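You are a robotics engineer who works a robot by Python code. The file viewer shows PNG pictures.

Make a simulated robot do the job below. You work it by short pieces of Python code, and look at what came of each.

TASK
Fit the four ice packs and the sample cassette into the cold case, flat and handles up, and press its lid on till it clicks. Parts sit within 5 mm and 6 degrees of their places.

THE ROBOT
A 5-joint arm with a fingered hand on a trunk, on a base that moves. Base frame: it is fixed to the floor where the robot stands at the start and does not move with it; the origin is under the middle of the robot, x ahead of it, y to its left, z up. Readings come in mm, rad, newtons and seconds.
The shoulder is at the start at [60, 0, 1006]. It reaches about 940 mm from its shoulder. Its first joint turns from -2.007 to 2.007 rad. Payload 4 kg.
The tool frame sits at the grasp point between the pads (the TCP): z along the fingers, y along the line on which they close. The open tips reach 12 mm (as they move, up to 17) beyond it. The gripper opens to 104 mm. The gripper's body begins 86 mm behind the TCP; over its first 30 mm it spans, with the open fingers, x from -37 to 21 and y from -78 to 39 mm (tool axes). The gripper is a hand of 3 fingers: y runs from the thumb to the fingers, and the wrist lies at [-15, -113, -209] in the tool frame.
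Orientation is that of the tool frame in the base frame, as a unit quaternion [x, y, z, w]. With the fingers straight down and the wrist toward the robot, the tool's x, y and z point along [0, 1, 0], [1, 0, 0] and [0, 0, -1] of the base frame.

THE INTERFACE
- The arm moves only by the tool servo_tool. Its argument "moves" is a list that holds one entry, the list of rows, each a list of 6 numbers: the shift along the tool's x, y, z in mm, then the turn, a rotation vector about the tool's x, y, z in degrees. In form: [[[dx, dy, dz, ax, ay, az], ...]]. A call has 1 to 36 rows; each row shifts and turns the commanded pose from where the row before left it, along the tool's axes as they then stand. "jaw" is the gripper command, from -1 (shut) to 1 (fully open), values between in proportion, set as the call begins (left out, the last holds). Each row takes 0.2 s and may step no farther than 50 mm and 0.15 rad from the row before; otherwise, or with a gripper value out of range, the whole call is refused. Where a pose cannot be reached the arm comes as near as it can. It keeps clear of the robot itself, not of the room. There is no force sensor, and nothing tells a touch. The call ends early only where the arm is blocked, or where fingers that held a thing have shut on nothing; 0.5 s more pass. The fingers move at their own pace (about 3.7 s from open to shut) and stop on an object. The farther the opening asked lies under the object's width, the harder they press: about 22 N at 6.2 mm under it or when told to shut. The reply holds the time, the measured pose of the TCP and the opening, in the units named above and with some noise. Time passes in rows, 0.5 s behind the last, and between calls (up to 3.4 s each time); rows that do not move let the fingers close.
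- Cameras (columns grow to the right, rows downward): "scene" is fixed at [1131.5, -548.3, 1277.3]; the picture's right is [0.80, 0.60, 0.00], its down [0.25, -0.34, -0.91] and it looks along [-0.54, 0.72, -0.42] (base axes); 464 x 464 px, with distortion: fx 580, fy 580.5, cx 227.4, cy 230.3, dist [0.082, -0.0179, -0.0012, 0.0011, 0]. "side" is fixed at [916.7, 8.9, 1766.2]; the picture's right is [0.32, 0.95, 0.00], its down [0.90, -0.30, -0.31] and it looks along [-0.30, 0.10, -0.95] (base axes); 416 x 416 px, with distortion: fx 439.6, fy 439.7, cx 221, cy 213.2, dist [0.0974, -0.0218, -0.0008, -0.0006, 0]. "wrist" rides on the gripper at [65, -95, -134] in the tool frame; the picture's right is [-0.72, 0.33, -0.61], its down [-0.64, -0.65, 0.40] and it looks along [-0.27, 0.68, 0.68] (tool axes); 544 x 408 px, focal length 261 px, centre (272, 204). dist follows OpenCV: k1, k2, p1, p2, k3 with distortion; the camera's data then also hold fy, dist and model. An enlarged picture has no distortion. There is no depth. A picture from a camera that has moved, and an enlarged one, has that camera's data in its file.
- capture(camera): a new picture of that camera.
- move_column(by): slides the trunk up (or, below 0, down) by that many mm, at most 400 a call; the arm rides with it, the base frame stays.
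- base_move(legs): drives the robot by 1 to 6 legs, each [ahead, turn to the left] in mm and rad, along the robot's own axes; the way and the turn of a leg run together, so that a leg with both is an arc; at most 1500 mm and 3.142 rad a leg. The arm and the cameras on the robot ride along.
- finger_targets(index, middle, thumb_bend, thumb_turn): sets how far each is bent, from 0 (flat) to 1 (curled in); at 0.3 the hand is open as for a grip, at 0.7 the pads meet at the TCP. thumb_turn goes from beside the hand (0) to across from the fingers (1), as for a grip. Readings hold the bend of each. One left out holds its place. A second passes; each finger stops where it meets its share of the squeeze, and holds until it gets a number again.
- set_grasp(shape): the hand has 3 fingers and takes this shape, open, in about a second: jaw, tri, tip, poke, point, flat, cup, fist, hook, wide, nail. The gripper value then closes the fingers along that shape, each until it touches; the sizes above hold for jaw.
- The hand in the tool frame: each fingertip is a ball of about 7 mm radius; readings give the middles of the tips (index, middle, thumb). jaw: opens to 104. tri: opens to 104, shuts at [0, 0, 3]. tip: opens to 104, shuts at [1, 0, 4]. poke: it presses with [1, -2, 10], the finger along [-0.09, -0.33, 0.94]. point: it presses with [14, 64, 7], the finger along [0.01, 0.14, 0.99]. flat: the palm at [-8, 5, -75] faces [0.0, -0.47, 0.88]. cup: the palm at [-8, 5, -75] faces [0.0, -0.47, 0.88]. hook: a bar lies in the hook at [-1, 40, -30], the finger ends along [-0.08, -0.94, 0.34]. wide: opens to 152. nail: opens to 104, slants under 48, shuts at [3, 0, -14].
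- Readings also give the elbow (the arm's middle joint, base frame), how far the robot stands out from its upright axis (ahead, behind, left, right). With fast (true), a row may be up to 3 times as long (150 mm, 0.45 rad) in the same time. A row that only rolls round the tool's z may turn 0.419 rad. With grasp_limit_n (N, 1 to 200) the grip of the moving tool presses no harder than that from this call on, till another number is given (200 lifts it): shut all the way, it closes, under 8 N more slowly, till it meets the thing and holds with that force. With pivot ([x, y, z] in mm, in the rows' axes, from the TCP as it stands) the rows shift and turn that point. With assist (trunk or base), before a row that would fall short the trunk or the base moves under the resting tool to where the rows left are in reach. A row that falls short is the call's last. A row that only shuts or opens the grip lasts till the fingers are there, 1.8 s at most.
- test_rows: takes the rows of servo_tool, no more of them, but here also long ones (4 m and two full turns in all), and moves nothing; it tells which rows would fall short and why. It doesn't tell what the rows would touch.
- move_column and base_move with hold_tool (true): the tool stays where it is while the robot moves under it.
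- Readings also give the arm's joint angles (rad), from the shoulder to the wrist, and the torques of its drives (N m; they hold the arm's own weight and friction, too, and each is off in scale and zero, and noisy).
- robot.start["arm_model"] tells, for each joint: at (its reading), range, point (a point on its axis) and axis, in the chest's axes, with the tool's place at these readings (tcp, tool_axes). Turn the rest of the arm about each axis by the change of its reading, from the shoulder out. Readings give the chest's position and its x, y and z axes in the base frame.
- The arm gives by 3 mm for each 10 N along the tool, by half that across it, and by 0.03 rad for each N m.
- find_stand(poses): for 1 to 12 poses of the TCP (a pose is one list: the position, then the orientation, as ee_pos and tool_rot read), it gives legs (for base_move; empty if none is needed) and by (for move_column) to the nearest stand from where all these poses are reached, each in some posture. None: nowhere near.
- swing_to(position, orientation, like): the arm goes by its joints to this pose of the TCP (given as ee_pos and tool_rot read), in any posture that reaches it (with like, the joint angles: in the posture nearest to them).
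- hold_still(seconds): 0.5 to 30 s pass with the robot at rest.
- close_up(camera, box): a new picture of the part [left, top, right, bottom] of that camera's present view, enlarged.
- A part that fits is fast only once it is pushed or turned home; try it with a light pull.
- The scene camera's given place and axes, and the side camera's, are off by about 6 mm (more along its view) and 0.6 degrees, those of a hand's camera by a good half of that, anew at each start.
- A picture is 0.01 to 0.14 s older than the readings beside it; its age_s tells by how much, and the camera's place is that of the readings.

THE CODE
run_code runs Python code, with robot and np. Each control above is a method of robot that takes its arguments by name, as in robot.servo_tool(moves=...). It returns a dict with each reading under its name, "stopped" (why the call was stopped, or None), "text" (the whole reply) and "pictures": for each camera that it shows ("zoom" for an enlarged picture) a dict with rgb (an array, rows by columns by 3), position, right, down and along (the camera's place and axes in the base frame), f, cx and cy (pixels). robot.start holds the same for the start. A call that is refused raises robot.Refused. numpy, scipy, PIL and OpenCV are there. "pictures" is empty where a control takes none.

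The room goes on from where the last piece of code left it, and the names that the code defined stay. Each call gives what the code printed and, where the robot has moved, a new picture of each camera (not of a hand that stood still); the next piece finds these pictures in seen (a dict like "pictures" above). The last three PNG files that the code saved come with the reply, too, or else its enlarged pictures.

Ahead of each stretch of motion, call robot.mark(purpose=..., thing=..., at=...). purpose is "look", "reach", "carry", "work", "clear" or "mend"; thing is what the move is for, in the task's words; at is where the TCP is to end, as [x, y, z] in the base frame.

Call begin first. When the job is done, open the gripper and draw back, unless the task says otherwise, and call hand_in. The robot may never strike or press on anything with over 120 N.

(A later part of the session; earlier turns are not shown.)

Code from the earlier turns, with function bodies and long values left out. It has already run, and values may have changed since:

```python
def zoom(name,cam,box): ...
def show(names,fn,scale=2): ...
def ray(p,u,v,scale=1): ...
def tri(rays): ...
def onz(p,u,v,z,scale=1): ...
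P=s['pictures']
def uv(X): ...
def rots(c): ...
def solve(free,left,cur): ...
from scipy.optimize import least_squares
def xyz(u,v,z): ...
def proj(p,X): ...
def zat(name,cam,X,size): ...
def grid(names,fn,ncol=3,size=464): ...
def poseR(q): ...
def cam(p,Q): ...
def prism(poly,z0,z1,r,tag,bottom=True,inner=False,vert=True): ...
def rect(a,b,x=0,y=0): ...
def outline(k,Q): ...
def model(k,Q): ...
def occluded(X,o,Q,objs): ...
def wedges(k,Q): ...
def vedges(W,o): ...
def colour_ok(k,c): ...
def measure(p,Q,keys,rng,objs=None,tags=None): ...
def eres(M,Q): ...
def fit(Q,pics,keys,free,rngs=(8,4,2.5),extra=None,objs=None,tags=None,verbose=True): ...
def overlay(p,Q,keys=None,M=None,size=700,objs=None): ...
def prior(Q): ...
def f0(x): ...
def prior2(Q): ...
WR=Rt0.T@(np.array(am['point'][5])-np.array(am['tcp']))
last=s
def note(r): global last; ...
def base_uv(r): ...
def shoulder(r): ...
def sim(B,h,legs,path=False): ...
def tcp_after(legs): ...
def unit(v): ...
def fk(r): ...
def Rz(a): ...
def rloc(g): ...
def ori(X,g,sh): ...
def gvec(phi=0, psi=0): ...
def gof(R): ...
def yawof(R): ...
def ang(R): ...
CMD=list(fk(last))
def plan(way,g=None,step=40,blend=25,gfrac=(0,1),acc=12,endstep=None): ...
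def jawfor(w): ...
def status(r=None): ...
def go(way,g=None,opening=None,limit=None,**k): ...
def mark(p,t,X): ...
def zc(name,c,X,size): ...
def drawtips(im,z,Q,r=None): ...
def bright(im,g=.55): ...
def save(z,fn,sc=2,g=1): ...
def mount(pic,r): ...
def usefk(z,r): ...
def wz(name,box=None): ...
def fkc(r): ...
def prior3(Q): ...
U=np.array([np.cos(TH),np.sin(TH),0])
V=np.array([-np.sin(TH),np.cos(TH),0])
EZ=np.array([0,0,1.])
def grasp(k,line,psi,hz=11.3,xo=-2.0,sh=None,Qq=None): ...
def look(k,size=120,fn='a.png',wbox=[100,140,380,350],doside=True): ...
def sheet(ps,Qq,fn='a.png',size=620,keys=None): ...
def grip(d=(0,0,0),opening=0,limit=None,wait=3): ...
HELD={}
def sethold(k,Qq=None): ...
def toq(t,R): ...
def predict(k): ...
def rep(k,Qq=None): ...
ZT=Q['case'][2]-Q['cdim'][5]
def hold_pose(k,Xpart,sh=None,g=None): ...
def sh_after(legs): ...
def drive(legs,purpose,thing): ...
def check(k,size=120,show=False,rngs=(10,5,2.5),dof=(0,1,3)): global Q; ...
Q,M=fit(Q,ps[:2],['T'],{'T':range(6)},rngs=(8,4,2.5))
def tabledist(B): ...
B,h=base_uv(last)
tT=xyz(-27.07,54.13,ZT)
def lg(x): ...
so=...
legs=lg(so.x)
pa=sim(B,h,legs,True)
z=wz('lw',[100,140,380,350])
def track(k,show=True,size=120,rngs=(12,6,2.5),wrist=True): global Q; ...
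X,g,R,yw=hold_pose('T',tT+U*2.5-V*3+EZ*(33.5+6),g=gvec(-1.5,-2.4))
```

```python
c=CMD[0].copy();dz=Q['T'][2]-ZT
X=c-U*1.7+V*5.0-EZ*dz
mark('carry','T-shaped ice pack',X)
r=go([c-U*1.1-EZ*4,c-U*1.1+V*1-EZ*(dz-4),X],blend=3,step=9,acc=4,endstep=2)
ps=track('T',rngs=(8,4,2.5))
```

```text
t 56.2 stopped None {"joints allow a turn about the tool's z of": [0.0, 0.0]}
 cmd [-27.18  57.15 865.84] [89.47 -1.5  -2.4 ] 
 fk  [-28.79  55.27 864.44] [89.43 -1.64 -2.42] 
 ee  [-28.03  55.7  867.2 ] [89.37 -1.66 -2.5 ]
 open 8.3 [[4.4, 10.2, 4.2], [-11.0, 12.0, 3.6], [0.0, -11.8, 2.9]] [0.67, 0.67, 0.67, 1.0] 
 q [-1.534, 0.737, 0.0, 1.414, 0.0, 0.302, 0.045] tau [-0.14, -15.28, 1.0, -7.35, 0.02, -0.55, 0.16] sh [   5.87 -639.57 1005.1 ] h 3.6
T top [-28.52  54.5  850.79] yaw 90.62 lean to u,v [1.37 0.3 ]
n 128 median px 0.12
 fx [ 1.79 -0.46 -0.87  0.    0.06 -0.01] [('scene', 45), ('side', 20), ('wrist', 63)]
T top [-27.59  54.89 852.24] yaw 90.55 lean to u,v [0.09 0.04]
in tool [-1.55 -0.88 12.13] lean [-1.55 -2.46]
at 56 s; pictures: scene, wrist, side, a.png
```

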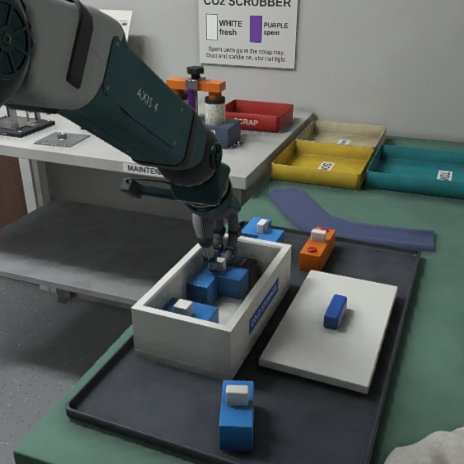

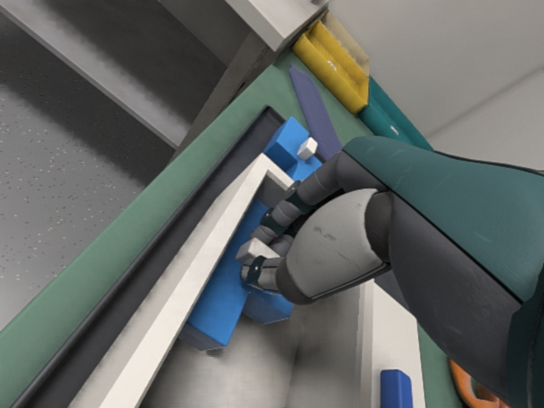

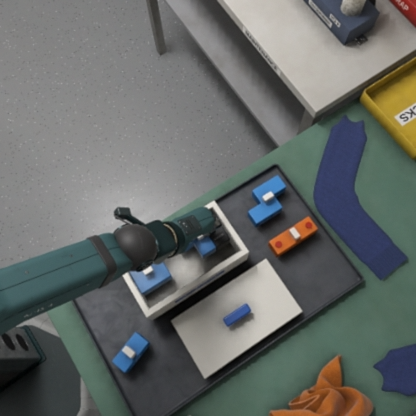

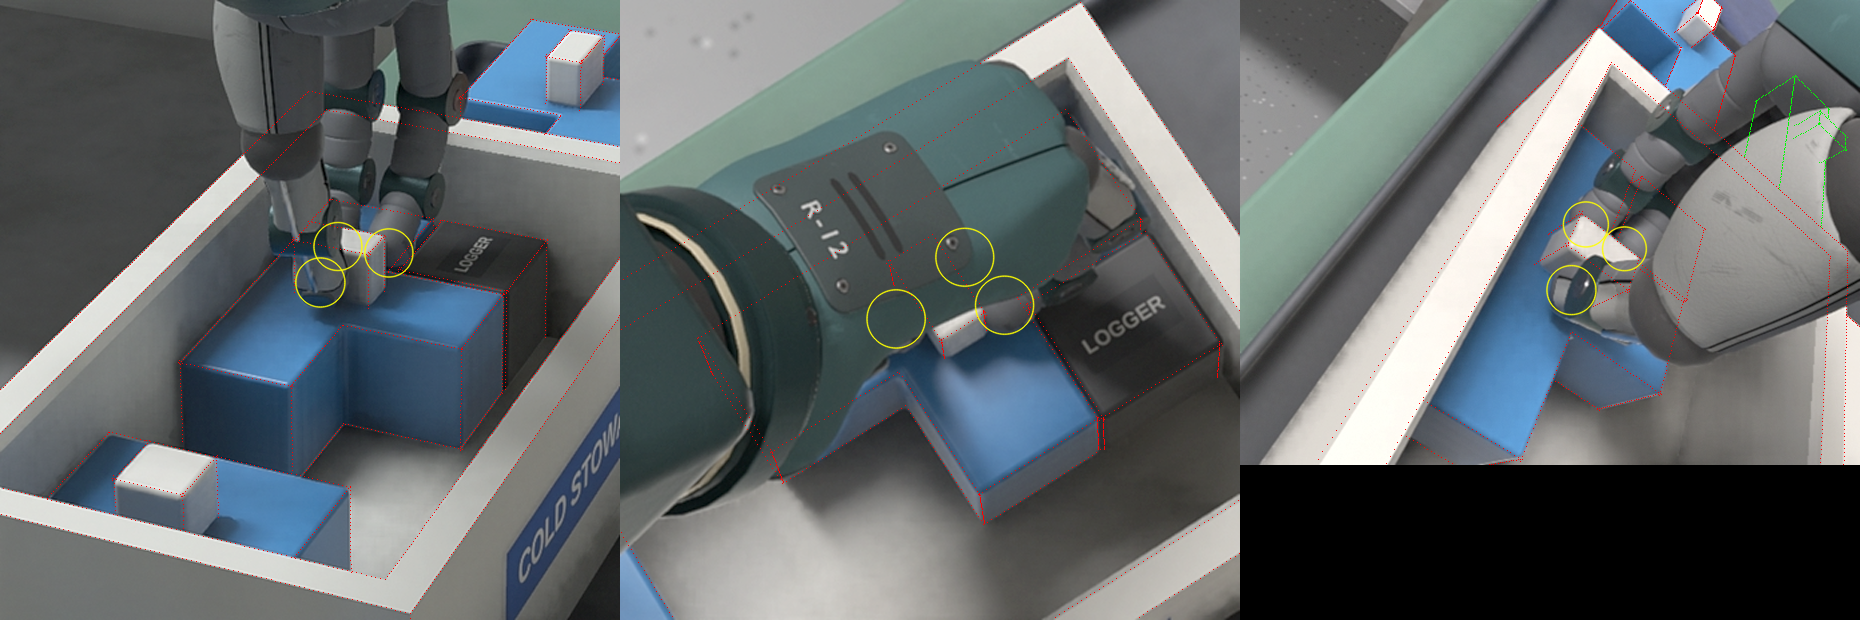

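```python
p,R=fk(last);p=p+(cam(ps[2],Q)['position']-cam({k:v for k,v in ps[2].items() if k!='fix'},Q)['position'])
zf=zc('f_c','scene',p+R@[0,15,-15],78);zs=zc('f_s','side',p+R@[0,25,-15],70);pf,Rf=p,R
grid([bright(zf['rgb']),bright(zs['rgb'])],'b.png',2,928)
X=CMD[0]+EZ*45;mark('clear','T-shaped ice pack',X)
r=grip(opening=22)
r=go([X],step=22,acc=8)
Q['T'][[4,5]]=0;check('T',100,show=True,dof=(0,1,2,3));check('D')
```

```text
t 57.2 stopped None {"joints allow a turn about the tool's z of": [0.0, 0.0]}
 cmd [-27.18  57.15 865.84] [89.47 -1.5  -2.4 ] 
 fk  [-27.46  56.13 864.56] [89.31 -1.64 -2.47] 
 ee  [-28.12  56.55 865.1 ] [89.37 -1.66 -2.5 ]
 open 21.1 [[6.1, 18.7, 3.7], [-10.8, 18.2, 3.6], [0.2, -18.5, 3.1]] [0.61, 0.62, 0.62, 1.0] 
 q [-1.532, 0.738, 0.0, 1.412, 0.0, 0.302, 0.045] tau [0.08, -15.26, 1.15, -6.87, 0.03, -0.49, 0.15] sh [   5.82 -639.36 1005.1 ] h 3.6
t 58.6 stopped None {"joints allow a turn about the tool's z of": [0.0, 0.0]}
 cmd [-27.18  57.15 910.84] [89.47 -1.5  -2.4 ] 
 fk  [-27.49  57.05 908.81] [89.31 -1.64 -2.53] 
 ee  [-27.51  58.15 909.3 ] [89.37 -1.66 -2.5 ]
 open 21.0 [[5.8, 17.8, 3.8], [-10.8, 18.2, 3.6], [0.2, -18.5, 3.1]] [0.61, 0.62, 0.62, 1.0] 
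 q [-1.532, 0.682, 0.0, 1.375, 0.0, 0.394, 0.045] tau [0.11, -14.86, 0.97, -7.5, 0.02, -0.45, 0.14] sh [   5.82 -639.36 1005.1 ] h 3.6
n 153 median px 0.14
T top [-27.47  54.97 852.23] yaw 90.48 lean to u,v [0. 0.]
  moved [ 0.09  0.11 -0.02 -0.07  0.    0.  ]
n 284 median px 0.17
D top [ 100.38 -183.86  840.12] yaw -70.54 lean to u,v [0. 0.]
  moved [-0.03  0.06  0.    0.06  0.    0.  ]
at 59 s; pictures: scene, wrist, side, b.png, a.png
```

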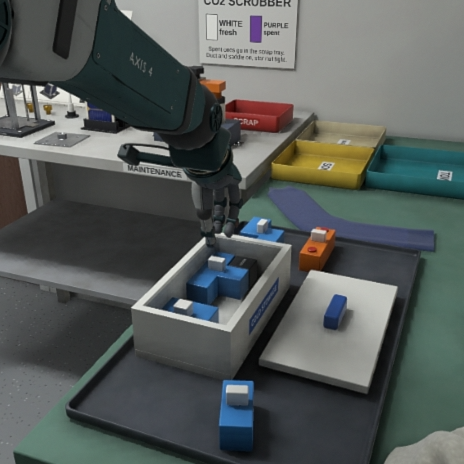

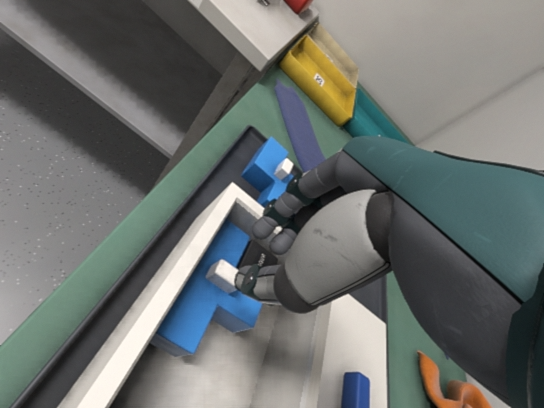

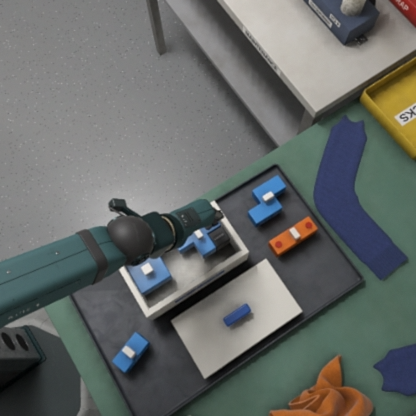

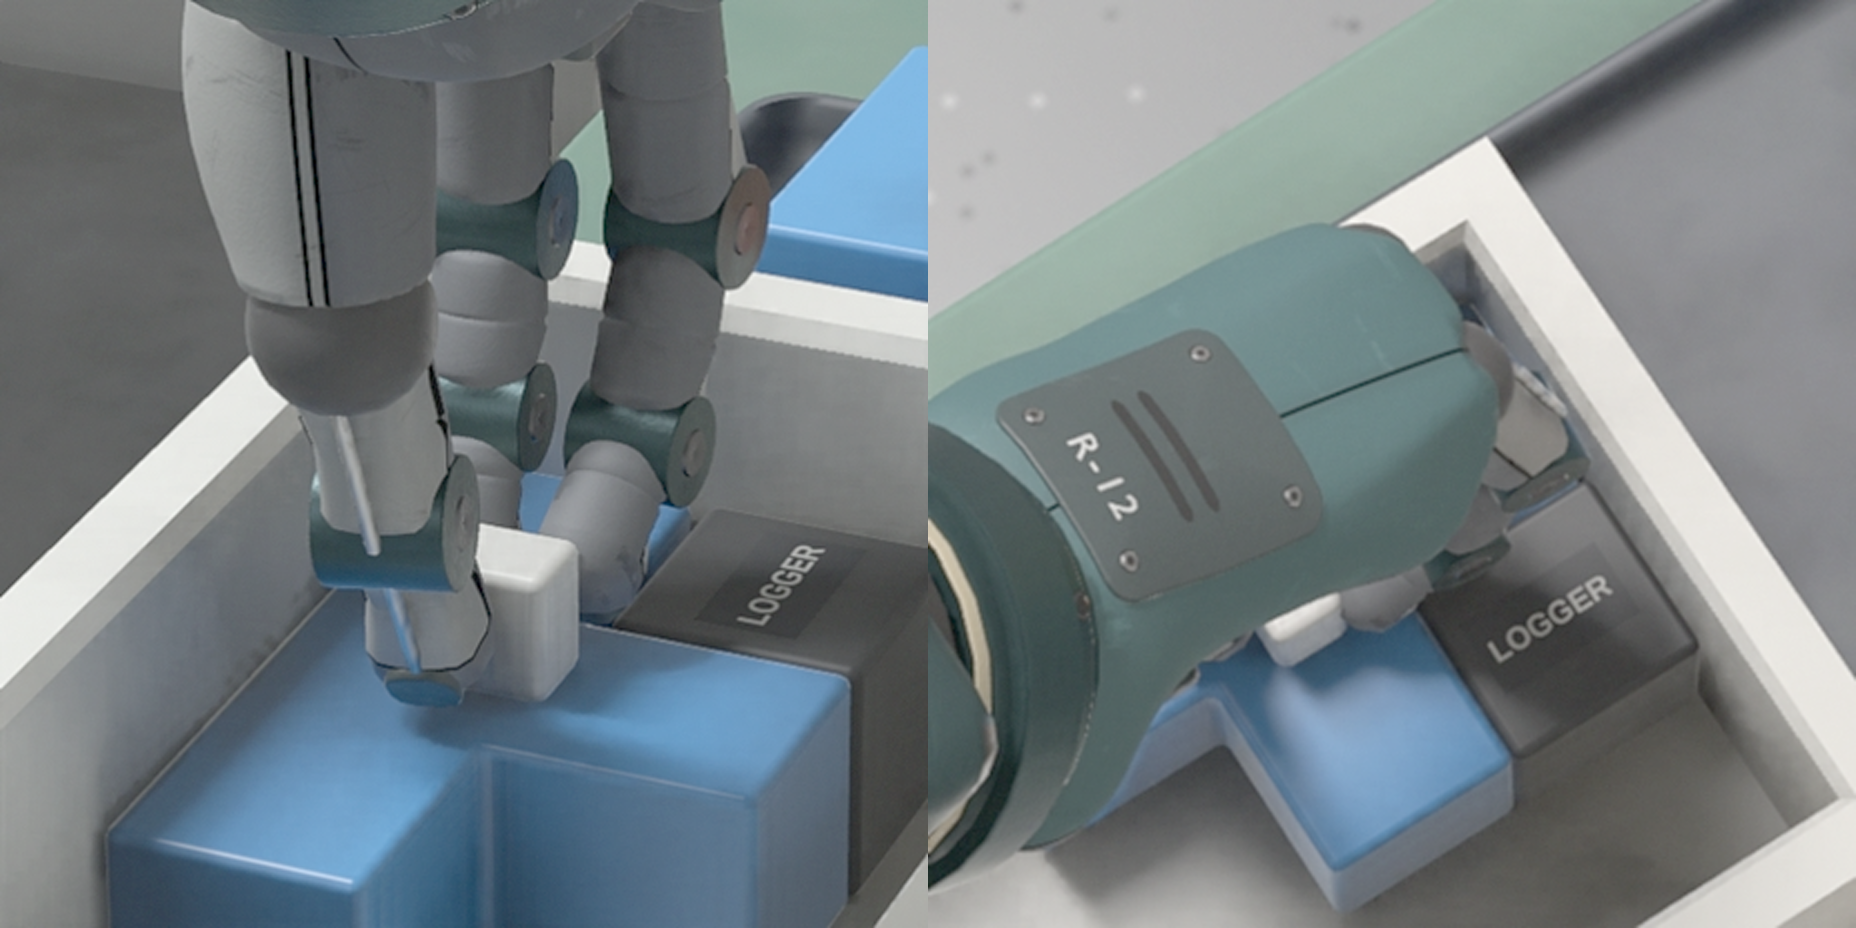

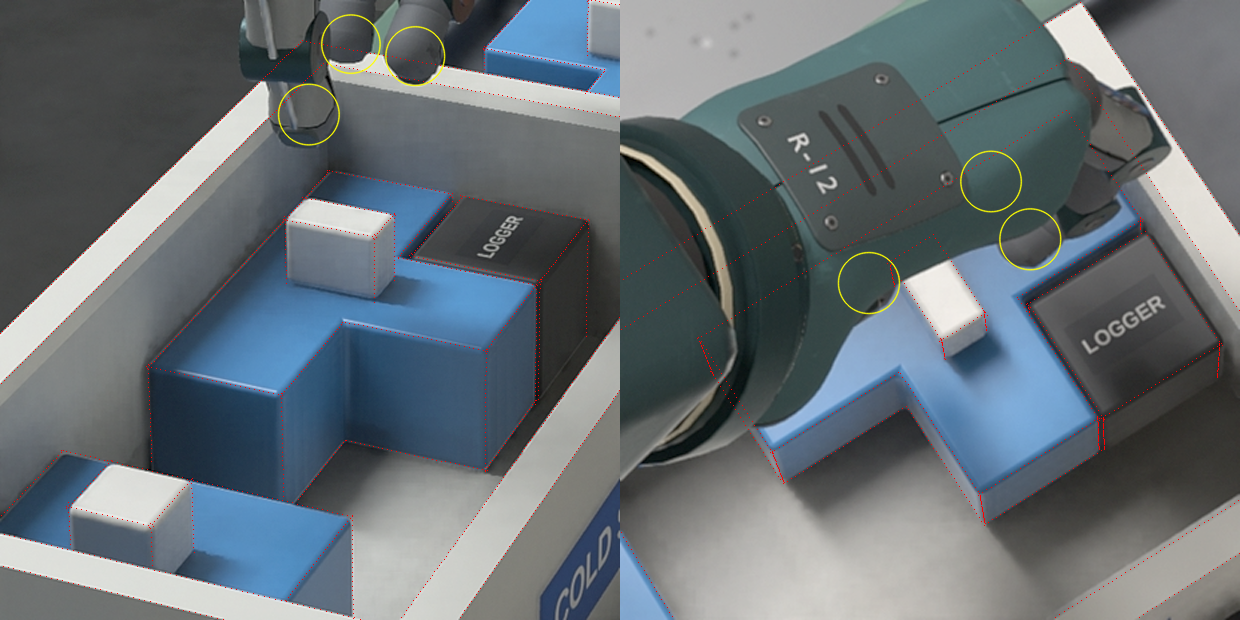

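```python
ZT=852.25
for n,a,b in(('DIP',(694,451),(1470-928,567)),('PIP',(747,228),(1546-928,493))):
    X,e=tri([ray(cam(zf,Q),*a,2),ray(cam(zs,Q),*b,928/416)]);print(n,Rf.T@(X-pf),e)
for ux in (130,160,190,220,250):
    for psi in (-6,-12):
        sh=xyz(ux,-640,1005);X,g,R=grasp('D',180,psi,hz=12,xo=-2.8,sh=sh)
        HELD['D']=(R.T@(Q['D'][:3]-X),R.T@poseR(Q['D']));tD=xyz(36.5,72.5,ZT)
        u2=least_squares(lambda x:[hold_pose('D',tD,xyz(x[0],-640,1005))[3]+90],[-20.],diff_step=1e-3).x[0]
        print(ux,ang(R),'place from u',round(u2))
```

```text
DIP [-18.88  25.9   -7.85] [0.1, 0.1]
PIP [-20.44  39.62 -33.36] [0.2, 0.2]
130 [109.46  13.76  -6.  ] place from u -164
130 [109.46  15.22 -12.  ] place from u -164
160 [109.46  10.66  -6.  ] place from u -116
160 [109.46  11.81 -12.  ] place from u -116
190 [109.46   7.71  -6.  ] place from u -71
190 [109.46   8.54 -12.  ] place from u -71
220 [109.46   4.87  -6.  ] place from u -27
220 [109.46   5.4  -12.  ] place from u -27
250 [109.46   2.15  -6.  ] place from u 15
250 [109.46   2.38 -12.  ] place from u 15
at 59 s; pictures: none, as the robot has not moved
```

```python
r=drive([[198,np.radians(-3.6)]],'reach','small ice pack')
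X,g,R=grasp('D',180,-8,hz=11.6,xo=-2.8);print(uv(X),ang(R))
way=[X+EZ*60,X+EZ*24]
rows,end=plan(way,g,blend=25);t=robot.test_rows(moves=[rows])['text'];print(t)
def handoff(keys,box=[100,140,380,350]):
    z=wz('lw',box);Q3,M=fit(Q,[z],keys,{'wrist':range(3)},rngs=(10,5,2.5),extra=lambda q:(q['wrist']-Q['wrist'])[:3]/2);d=cam(z,Q3)['position']-cam(z,Q)['position'];print('hand off',d@U,d@V,d[2]);return d,z
if t.startswith('every'):
    mark('reach','small ice pack',X)
    r=go(way,g,opening=25,blend=25,step=34)
    ps=look('D',120);off,z=handoff(['D']);sheet(ps,Q)
```

```text
t 60.2 stopped None {}
 cmd [216.98  59.92 909.76] [85.38 -1.68 -2.59] 
 fk  [216.98  59.92 909.76] [85.38 -1.68 -2.59] 
 ee  [217.89  59.63 909.7 ] [85.35 -1.74 -2.56]
 open 21.0 [[5.8, 17.8, 3.8], [-10.8, 18.2, 3.6], [0.2, -18.5, 3.1]] [0.61, 0.62, 0.62, 1.0] 
 q [-1.534, 0.682, 0.0, 1.375, 0.0, 0.393, 0.047] tau [0.99, -14.79, 1.01, -7.06, 0.02, -0.49, 0.07] sh [ 203.52 -637.39 1005.84] h -0.4
 wanted sh [ 203.81 -636.92 1005.1 ] -0.0031856473526024115
[  97.51 -185.39  855.14] [109.46   6.6   -8.  ]
every row is in reach
fingertips at the last pose, as now bent (base frame): [[827.0, -149.0, 877.0], [841.0, -139.0, 879.0], [852.0, -176.0, 874.0]]
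t 63.1 stopped None {"joints allow a turn about the tool's z of": [0.0, 0.0]}
 cmd [  97.51 -185.39  879.14] [109.46   6.6   -8.  ] 
 fk  [  96.72 -183.81  878.72] [109.64   6.64  -7.8 ] 
 ee  [  96.51 -182.65  878.1 ] [109.69   6.62  -7.95]
 open 23.3 [[5.6, 18.3, 4.4], [-11.0, 20.1, 3.9], [0.6, -21.0, 3.0]] [0.6, 0.6, 0.61, 1.0] 
 q [-1.789, 0.147, 0.0, 2.367, 0.0, -0.162, -0.162] tau [-0.11, -7.87, 1.05, -5.56, 0.04, -0.47, 0.2] sh [ 203.96 -637.26 1005.8 ] h -0.3
n 104 median px 0.09
hand off 0.15294928303748162 -1.2190708400235073 1.3705655417711569
at 63 s; pictures: scene, wrist, side, a.png
```

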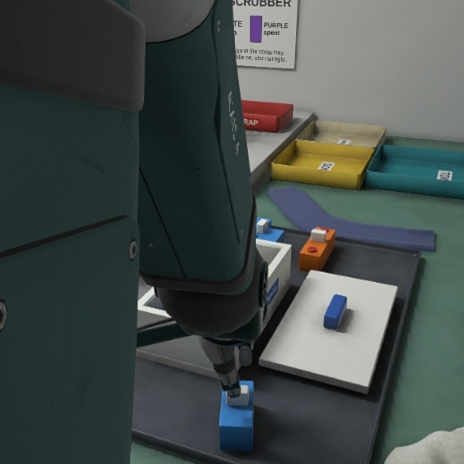

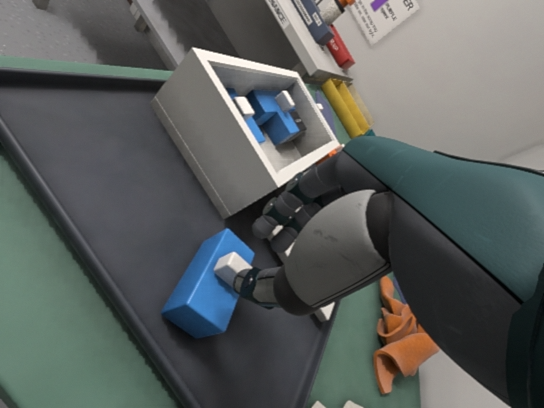

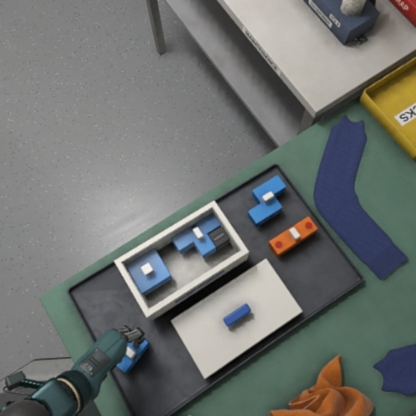

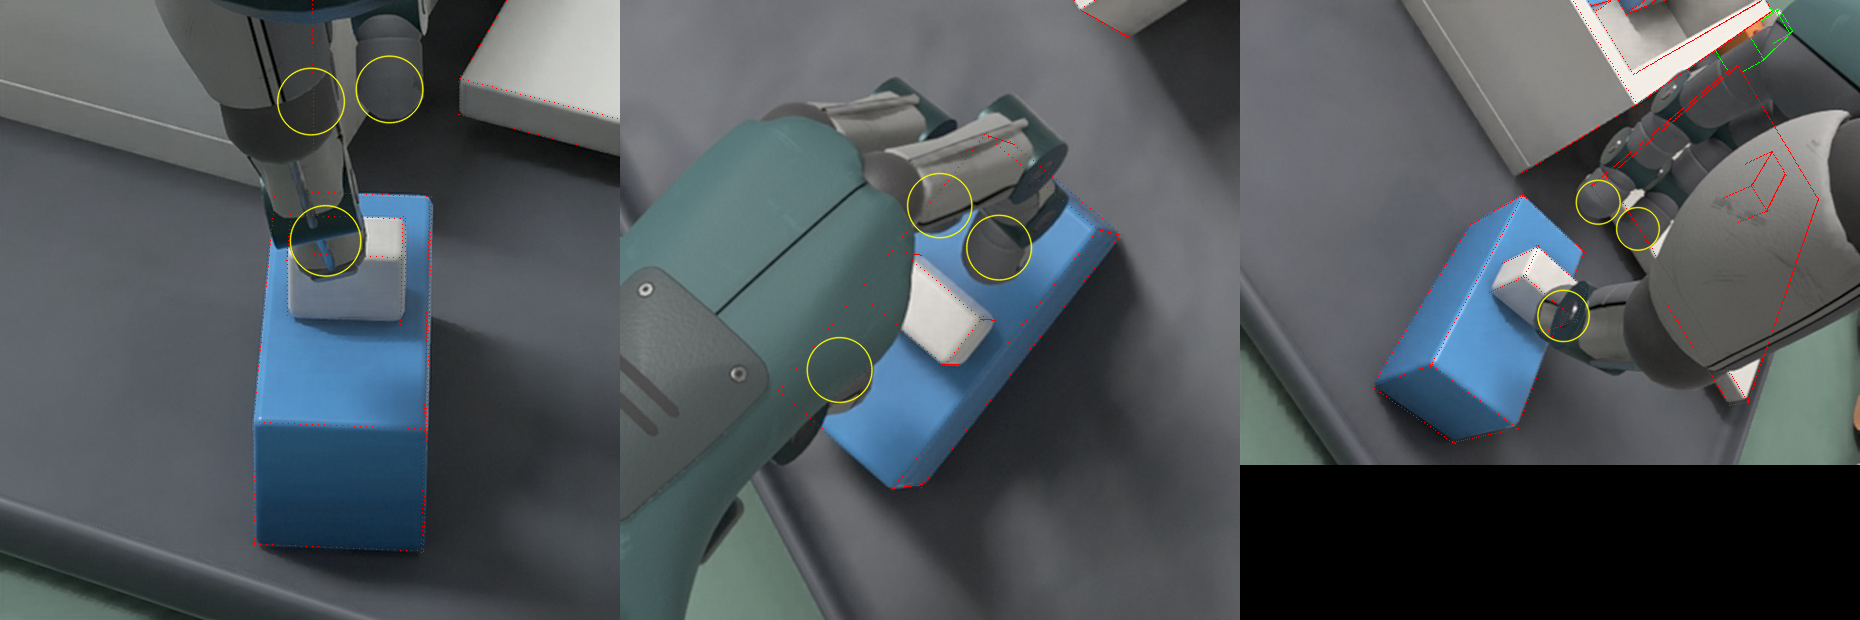

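```python
r=go([X-EZ*.7+U*.3],step=14,acc=6,endstep=4)
r=grip(limit=8)
ps=look('D');Q,M=fit(Q,ps[:2],['D'],{'D':range(6)},rngs=(8,4,2.5));rep('D');sethold('D')
if 5<last['opening']<15:
    X=CMD[0]+EZ*90+V*130+U*70;mark('carry','small ice pack',X)
    r=go([CMD[0]+EZ*88,X],step=28,acc=7,blend=35)
    ps=track('D')
```

```text
t 64.3 stopped None {"joints allow a turn about the tool's z of": [0.0, 0.0]}
 cmd [  97.81 -185.39  854.44] [109.48   6.6   -8.  ] 
 fk  [  98.31 -186.54  855.4 ] [109.53   6.63  -7.75] 
 ee  [  98.86 -185.62  854.9 ] [109.69   6.7   -7.81]
 open 23.3 [[5.6, 18.3, 4.4], [-11.0, 20.1, 3.9], [0.6, -21.0, 3.0]] [0.6, 0.6, 0.61, 1.0] 
 q [-1.787, 0.204, 0.0, 2.388, 0.0, -0.239, -0.162] tau [0.21, -8.12, 1.11, -4.61, 0.02, -0.58, 0.14] sh [ 204.03 -637.38 1005.8 ] h -0.3
t 65.7 stopped None {"joints allow a turn about the tool's z of": [0.0, 0.0]}
 cmd [  97.81 -185.39  854.44] [109.48   6.6   -8.  ] 
 fk  [  98.21 -186.52  855.4 ] [109.53   6.63  -7.75] 
 ee  [  98.71 -185.37  854.8 ] [109.58   6.7   -7.82]
 open 9.4 [[6.5, 11.1, 3.6], [-11.2, 12.0, 4.0], [-0.9, -12.0, 3.1]] [0.67, 0.67, 0.66, 1.0] 
 q [-1.787, 0.204, 0.0, 2.388, 0.0, -0.239, -0.162] tau [0.07, -8.0, 1.12, -4.95, 0.01, -0.59, 0.17] sh [ 203.93 -637.35 1005.8 ] h -0.3
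n 183 median px 0.16
D top [ 101.17 -186.1   840.3 ] yaw -70.64 lean to u,v [-0.22 -0.43]
in tool [-1.19 -2.63 15.12] lean [ 6.28 -7.42]
t 69.0 stopped None {"joints allow a turn about the tool's z of": [0.0, 0.0]}
 cmd [167.81 -55.39 944.44] [100.05   6.6   -8.  ] 
 fk  [168.93 -55.1  944.47] [100.02   6.65  -7.87] 
 ee  [168.97 -55.09 944.8 ] [99.94  6.59 -7.76]
 open 8.6 [[6.5, 11.1, 3.6], [-11.2, 12.0, 4.0], [0.1, -12.6, 2.9]] [0.67, 0.67, 0.66, 1.0] 
 q [-1.621, 0.3, 0.0, 1.913, 0.0, 0.138, -0.162] tau [0.18, -11.09, 1.11, -6.96, 0.03, -0.56, 0.14] sh [ 204.03 -637.38 1005.8 ] h -0.3
D top [171.92 -55.14 929.37] yaw -80.15 lean to u,v [-0.28 -0.5 ]
n 213 median px 0.18
 fx [ 0.04 -0.33 -1.66  0.01 -0.02 -0.01] [('scene', 108), ('side', 21), ('wrist', 84)]
D top [171.68 -55.18 929.05] yaw -79.95 lean to u,v [-1.   -0.49]
in tool [-0.92 -2.66 15.41] lean [ 5.56 -7.55]
at 69 s; pictures: scene, wrist, side, a.png
```

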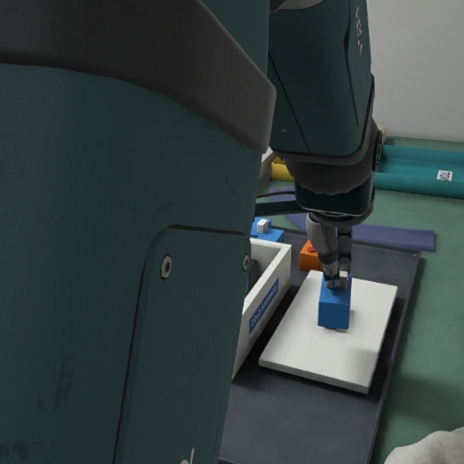

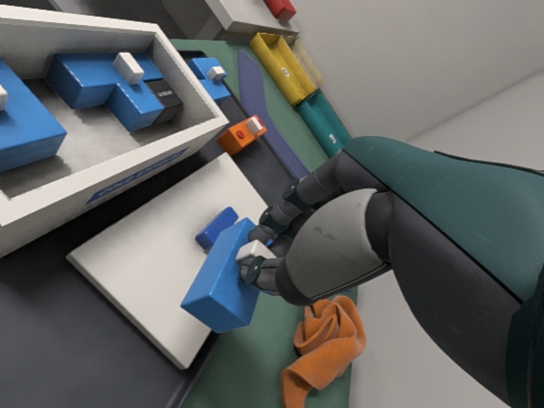

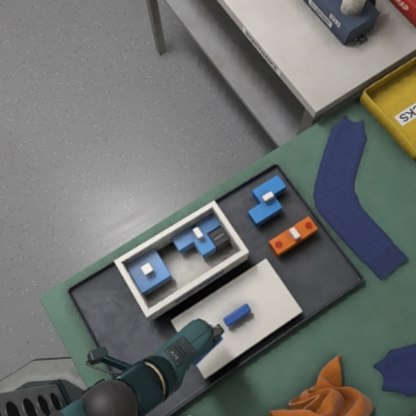

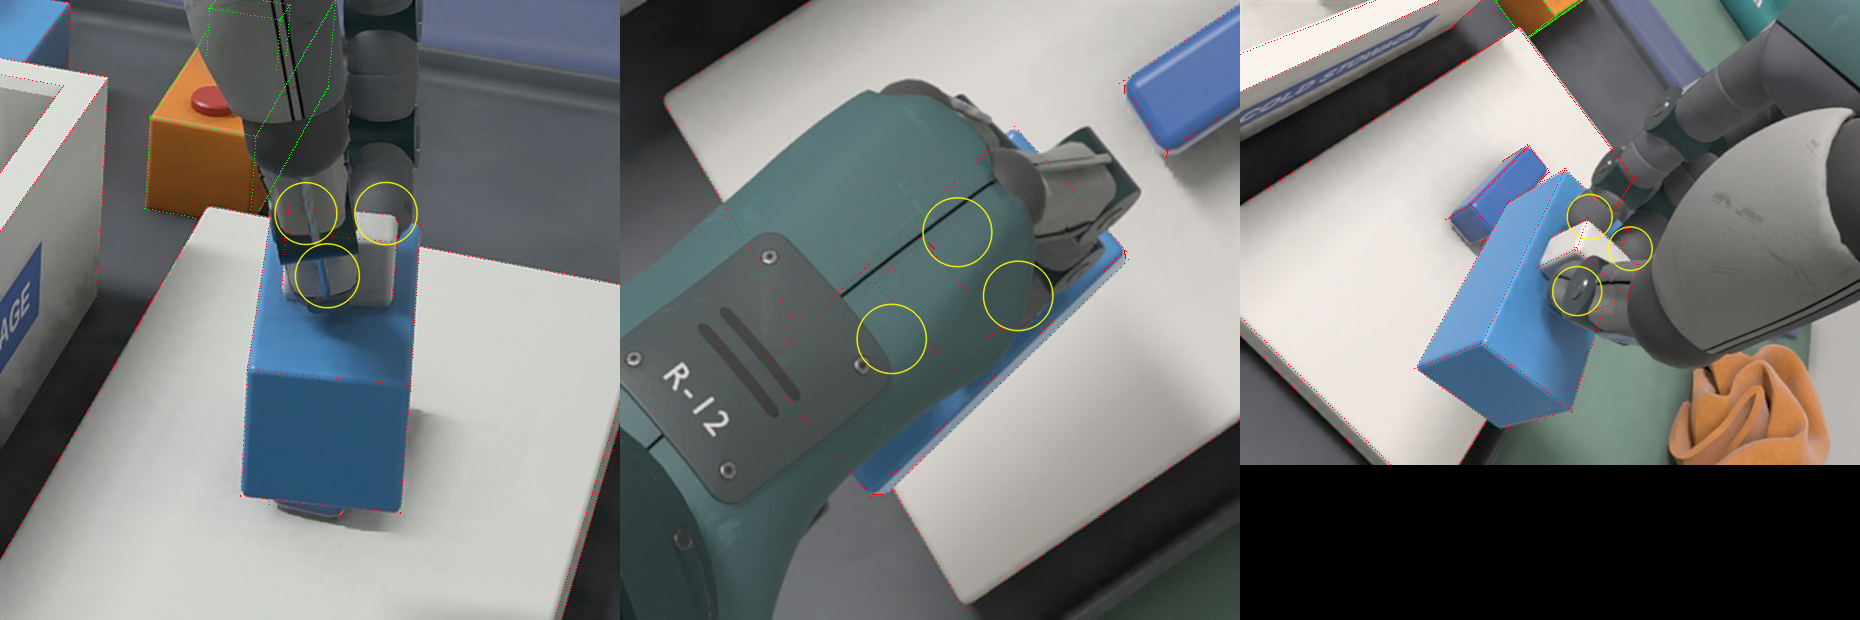

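```python
tD=xyz(36.1,72.2,ZT)
d=least_squares(lambda x:[hold_pose('D',tD,sh_after([[x[0],0]]))[3]+90],[-240.],diff_step=1e-3).x[0];print(d)
r=drive([[d,0]],'carry','small ice pack')
X,g,R,yw=hold_pose('D',tD-U*2.5-V*4+EZ*(33.5+7));print(yw)
g=gvec(ang(R)[1]+np.clip((-90-yw)/1.15,-1.5,1.5),ang(R)[2]);X,g,R,yw=hold_pose('D',tD-U*2.5-V*4+EZ*(33.5+7),g=g);print(yw)
mark('carry','small ice pack',X-EZ*40)
r=go([np.r_[X[:2],945],X],g,blend=12,step=32,acc=8,endstep=3,gfrac=(0,.8))
ps=track('D',size=100)
for a,b in((150,80),(165,95),(200,97),(400,50),(420,30),(415,0)): print('chest',onz(cam(P['side'],Q),a,b,906,2.2))
```

```text
-240.69081640652104
t 71.1 stopped None {}
 cmd [-74.58 -52.98 944.72] [99.9   6.66 -7.86] 
 fk  [-74.58 -52.98 944.72] [99.9   6.66 -7.86] 
 ee  [-76.2  -52.82 944.3 ] [99.95  6.73 -7.84]
 open 8.6 [[6.5, 11.1, 3.6], [-11.2, 12.0, 4.0], [0.1, -12.6, 2.9]] [0.67, 0.67, 0.66, 1.0] 
 q [-1.621, 0.3, 0.0, 1.913, 0.0, 0.138, -0.162] tau [0.07, -11.03, 1.06, -7.14, 0.02, -0.62, 0.14] sh [ -40.76 -635.33 1006.12] h -0.5
 wanted sh [ -36.66 -636.   1005.8 ] -0.3271015883124857
-90.17152387366906
-90.00968118568949
t 74.7 stopped None {"joints allow a turn about the tool's z of": [0.0, 0.0]}
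 cmd [ 31.16  68.84 908.21] [89.83  5.71 -7.55] 
 fk  [ 29.62  68.96 907.89] [89.97  5.69 -7.46] 
 ee  [ 28.41  68.91 908.5 ] [89.93  5.66 -7.4 ]
 open 8.1 [[6.5, 11.1, 3.6], [-11.2, 12.0, 4.0], [1.1, -11.5, 3.5]] [0.67, 0.66, 0.67, 1.0] 
 q [-1.466, 0.681, 0.0, 1.414, 0.0, 0.265, -0.14] tau [-0.04, -15.38, 0.9, -7.3, 0.02, -0.57, 0.17] sh [ -40.35 -635.36 1006.1 ] h -0.5
D top [ 32.06  68.29 892.43] yaw -89.86 lean to u,v [-0.13  0.1 ]
n 163 median px 0.15
 fx [-0.49 -0.49 -1.68  0.01 -0.02  0.  ] [('scene', 58), ('side', 12), ('wrist', 93)]
D top [ 31.21  68.32 891.94] yaw -90.54 lean to u,v [ 0.32 -0.11]
in tool [-0.02 -2.7  15.81] lean [ 6.02 -7.34]
chest [127.33 -99.06 906.  ]
chest [149.85 -88.78 906.  ]
chest [162.88 -55.07 906.  ]
chest [170.26 161.17 906.  ]
chest [152.63 189.25 906.  ]
chest [113.97 195.92 906.  ]
at 75 s; pictures: scene, wrist, side, a.png
```

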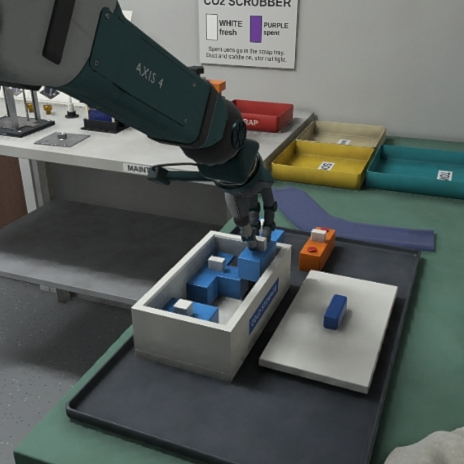

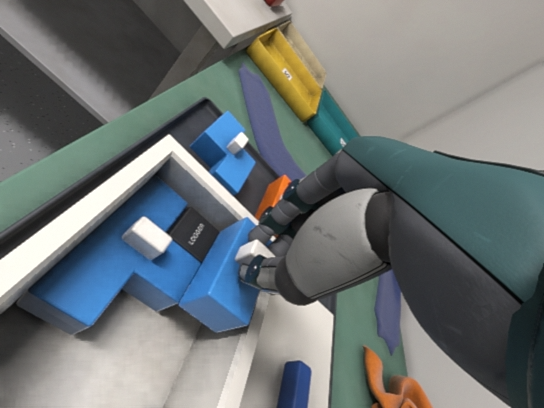

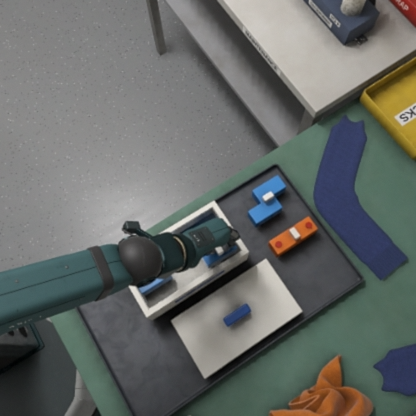

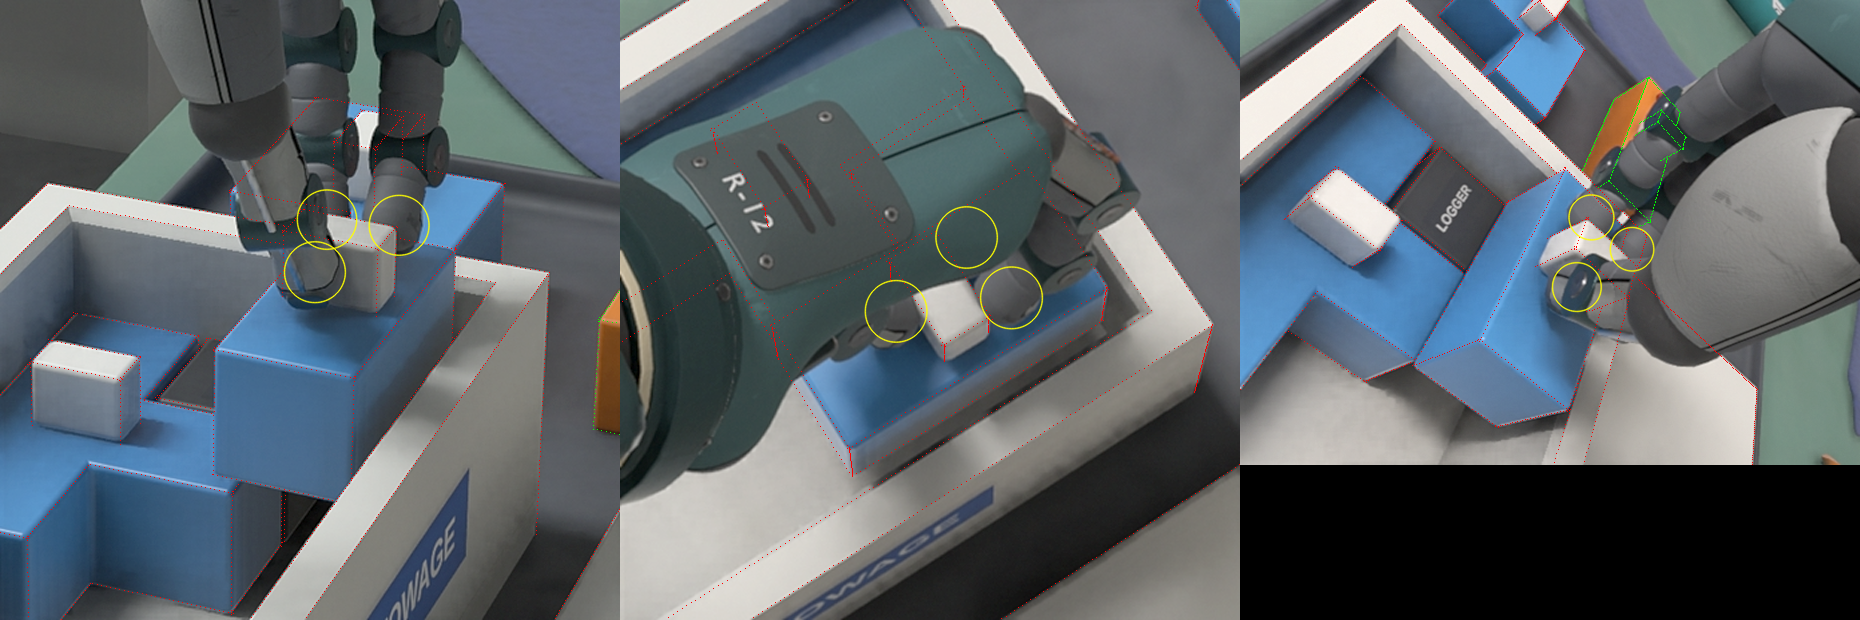

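```python
c=CMD[0].copy();dz=Q['D'][2]-ZT
X=c+U*5.2+V*5.2-EZ*dz
r=go([c+U*5.2-EZ*1,c+U*5.2+V*1-EZ*(dz-4),X],blend=2.5,step=9,acc=3,endstep=2)
ps=track('D',size=100,rngs=(8,4,2.5))
```

```text
t 76.8 stopped None {"joints allow a turn about the tool's z of": [0.0, 0.0]}
 cmd [ 36.36  74.04 868.52] [89.5   5.71 -7.55] 
 fk  [ 35.16  74.09 869.61] [89.48  5.61 -7.41] 
 ee  [ 34.02  73.99 869.  ] [89.47  5.62 -7.31]
 open 8.1 [[6.5, 11.1, 3.6], [-11.2, 12.0, 4.0], [1.1, -11.5, 3.5]] [0.67, 0.66, 0.67, 1.0] 
 q [-1.459, 0.75, 0.0, 1.41, 0.0, 0.201, -0.138] tau [0.12, -15.43, 0.98, -7.4, 0.04, -0.57, 0.17] sh [ -40.35 -635.36 1006.1 ] h -0.5
D top [ 36.72  73.43 853.67] yaw -91.02 lean to u,v [ 0.41 -0.07]
n 96 median px 0.12
 fx [-0.5   0.12 -1.15 -0.01 -0.02  0.  ] [('scene', 38), ('side', 6), ('wrist', 52)]
D top [ 36.76  73.22 853.32] yaw -90.94 lean to u,v [ 0.47 -0.24]
in tool [-0.03 -2.95 16.13] lean [ 6.09 -7.17]
at 77 s; pictures: scene, wrist, side, a.png
```

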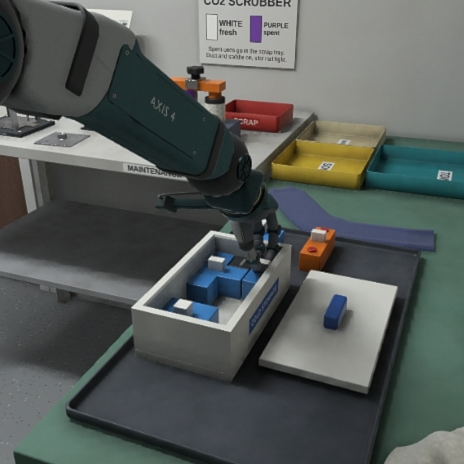

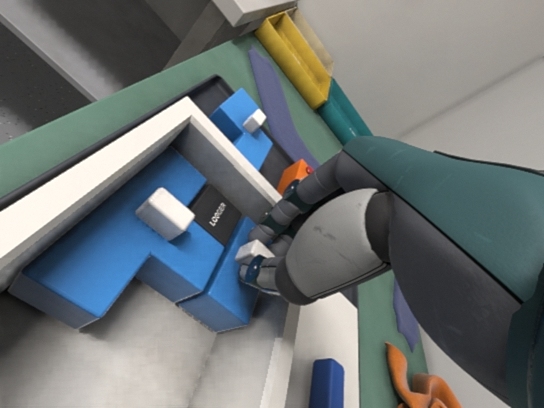

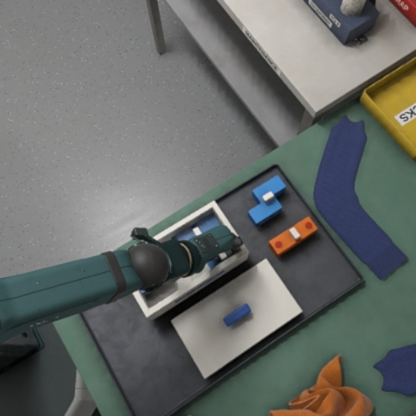

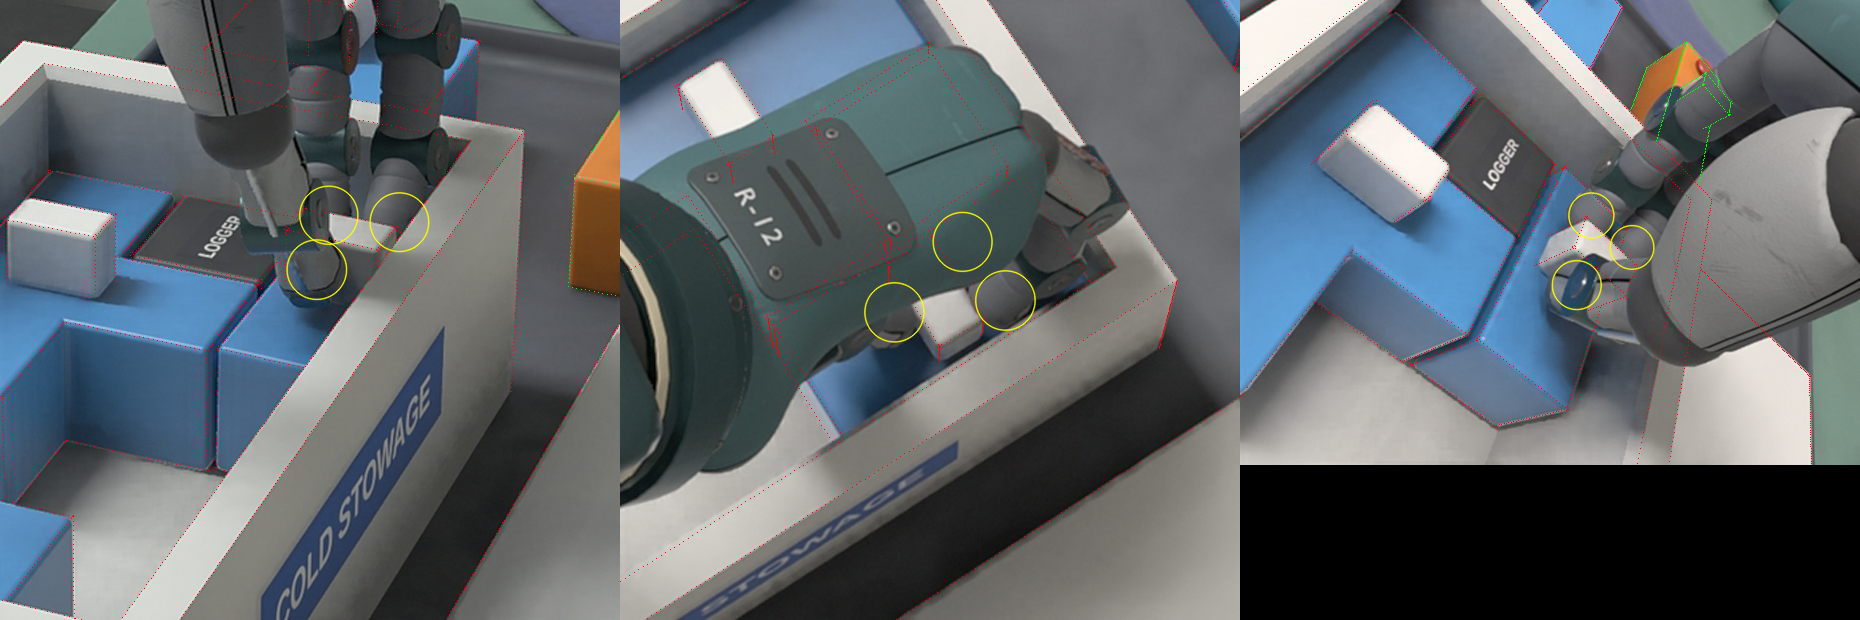

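```python
r=go([CMD[0]-EZ*1.3])
X=CMD[0]+EZ*46-U*3;mark('clear','small ice pack',X)
r=grip(opening=18.5)
r=go([X],step=22,acc=7)
Q['D'][[2,4,5]]=[ZT,0,0];check('D',100,show=True);check('I',90);check('S',90)
tI=xyz(36.6,-54.8,ZT)
def ierr(legs):
    sh=sh_after(legs);X,g,R=grasp('I',90,-5,hz=11.6,xo=-2.5,sh=sh);HELD['I']=(R.T@(Q['I'][:3]-X),R.T@poseR(Q['I']))
    return hold_pose('I',tI,sh)[3],np.linalg.norm(X+R@WR-sh),ang(R),uv(sh)
for t in (45,50,55,60):
    d=least_squares(lambda x:[ierr([[x[0],np.radians(t)]])[0]],[40.],diff_step=1e-2).x[0];print(t,d,ierr([[d,np.radians(t)]]),sim(*base_uv(last),[[d,np.radians(t)]]))
```

```text
t 77.3 stopped None {"joints allow a turn about the tool's z of": [0.0, 0.0]}
 cmd [ 36.36  74.04 867.22] [89.5   5.71 -7.55] 
 fk  [ 35.27  74.48 868.74] [89.48  5.62 -7.52] 
 ee  [ 34.75  74.43 868.1 ] [89.47  5.62 -7.31]
 open 8.1 [[6.5, 11.1, 3.6], [-11.2, 12.0, 4.0], [1.1, -11.5, 3.5]] [0.67, 0.66, 0.67, 1.0] 
 q [-1.459, 0.752, 0.0, 1.41, 0.0, 0.197, -0.138] tau [0.18, -15.37, 1.13, -6.74, 0.02, -0.62, 0.14] sh [ -40.37 -635.46 1006.1 ] h -0.5
t 78.3 stopped None {"joints allow a turn about the tool's z of": [0.0, 0.0]}
 cmd [ 36.36  74.04 867.22] [89.5   5.71 -7.55] 
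 fk  [ 35.15  73.69 867.98] [89.47  5.6  -7.42] 
 ee  [ 34.95  73.97 868.1 ] [89.47  5.62 -7.31]
 open 17.5 [[7.1, 17.3, 4.3], [-10.9, 15.2, 3.0], [-0.9, -17.1, 3.5]] [0.62, 0.64, 0.63, 1.0] 
 q [-1.459, 0.752, 0.0, 1.412, 0.0, 0.197, -0.138] tau [0.1, -15.62, 1.05, -7.43, 0.0, -0.78, 0.15] sh [ -40.4  -635.56 1006.1 ] h -0.5
t 79.9 stopped None {"joints allow a turn about the tool's z of": [0.0, 0.0]}
 cmd [ 33.36  74.04 913.22] [89.74  5.71 -7.55] 
 fk  [ 31.5   74.77 911.1 ] [89.58  5.44 -7.37] 
 ee  [ 31.04  75.26 912.7 ] [89.47  5.43 -7.68]
 open 18.5 [[7.1, 17.3, 4.3], [-11.3, 17.1, 4.0], [-0.9, -17.1, 3.5]] [0.62, 0.63, 0.63, 1.0] 
 q [-1.464, 0.695, 0.0, 1.379, 0.0, 0.288, -0.134] tau [0.23, -14.57, 0.94, -7.56, 0.04, -0.53, 0.13] sh [ -40.35 -635.36 1006.1 ] h -0.5
n 85 median px 0.09
D top [ 36.73  73.14 852.25] yaw -90.23 lean to u,v [0. 0.]
  moved [-0.01 -0.08  0.    0.7   0.    0.  ]
n 274 median px 0.14
I top [ 82.09 230.57 840.12] yaw -0.02 lean to u,v [0. 0.]
  moved [ 0.02  0.03  0.   -0.05  0.    0.  ]
n 201 median px 0.14
S top [-18.05 230.58 840.12] yaw -0.00 lean to u,v [0. 0.]
  moved [ 0.03 -0.    0.   -0.05  0.    0.  ]
45 16.472499237242673 (np.float64(8.266225037800723e-09), np.float64(695.9964270611414), array([89.98,  7.63, -5.  ]), array([ -42.69, -586.77, 1006.1 ])) (array([ -85.46, -628.84]), np.float64(0.777118258415972))
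50 22.40875966224351 (np.float64(5.906418465428942e-09), np.float64(689.3729990380261), array([89.98,  7.63, -5.  ]), array([ -41.65, -580.21, 1006.1 ])) (array([ -80.6 , -625.85]), np.float64(0.8643847210156879))
55 29.136344524885413 (np.float64(2.5439117479209017e-09), np.float64(682.355609504625), array([89.98,  7.63, -5.  ]), array([ -40.55, -573.26, 1006.1 ])) (array([ -75.37, -622.12]), np.float64(0.9516511836154042))
60 36.742611967120894 (np.float64(2.944489096989855e-10), np.float64(674.8786985929491), array([89.98,  7.63, -5.  ]), array([ -39.38, -565.86, 1006.1 ])) (array([ -69.81, -617.57]), np.float64(1.038917646215122))
at 80 s; pictures: scene, wrist, side, a.png
```

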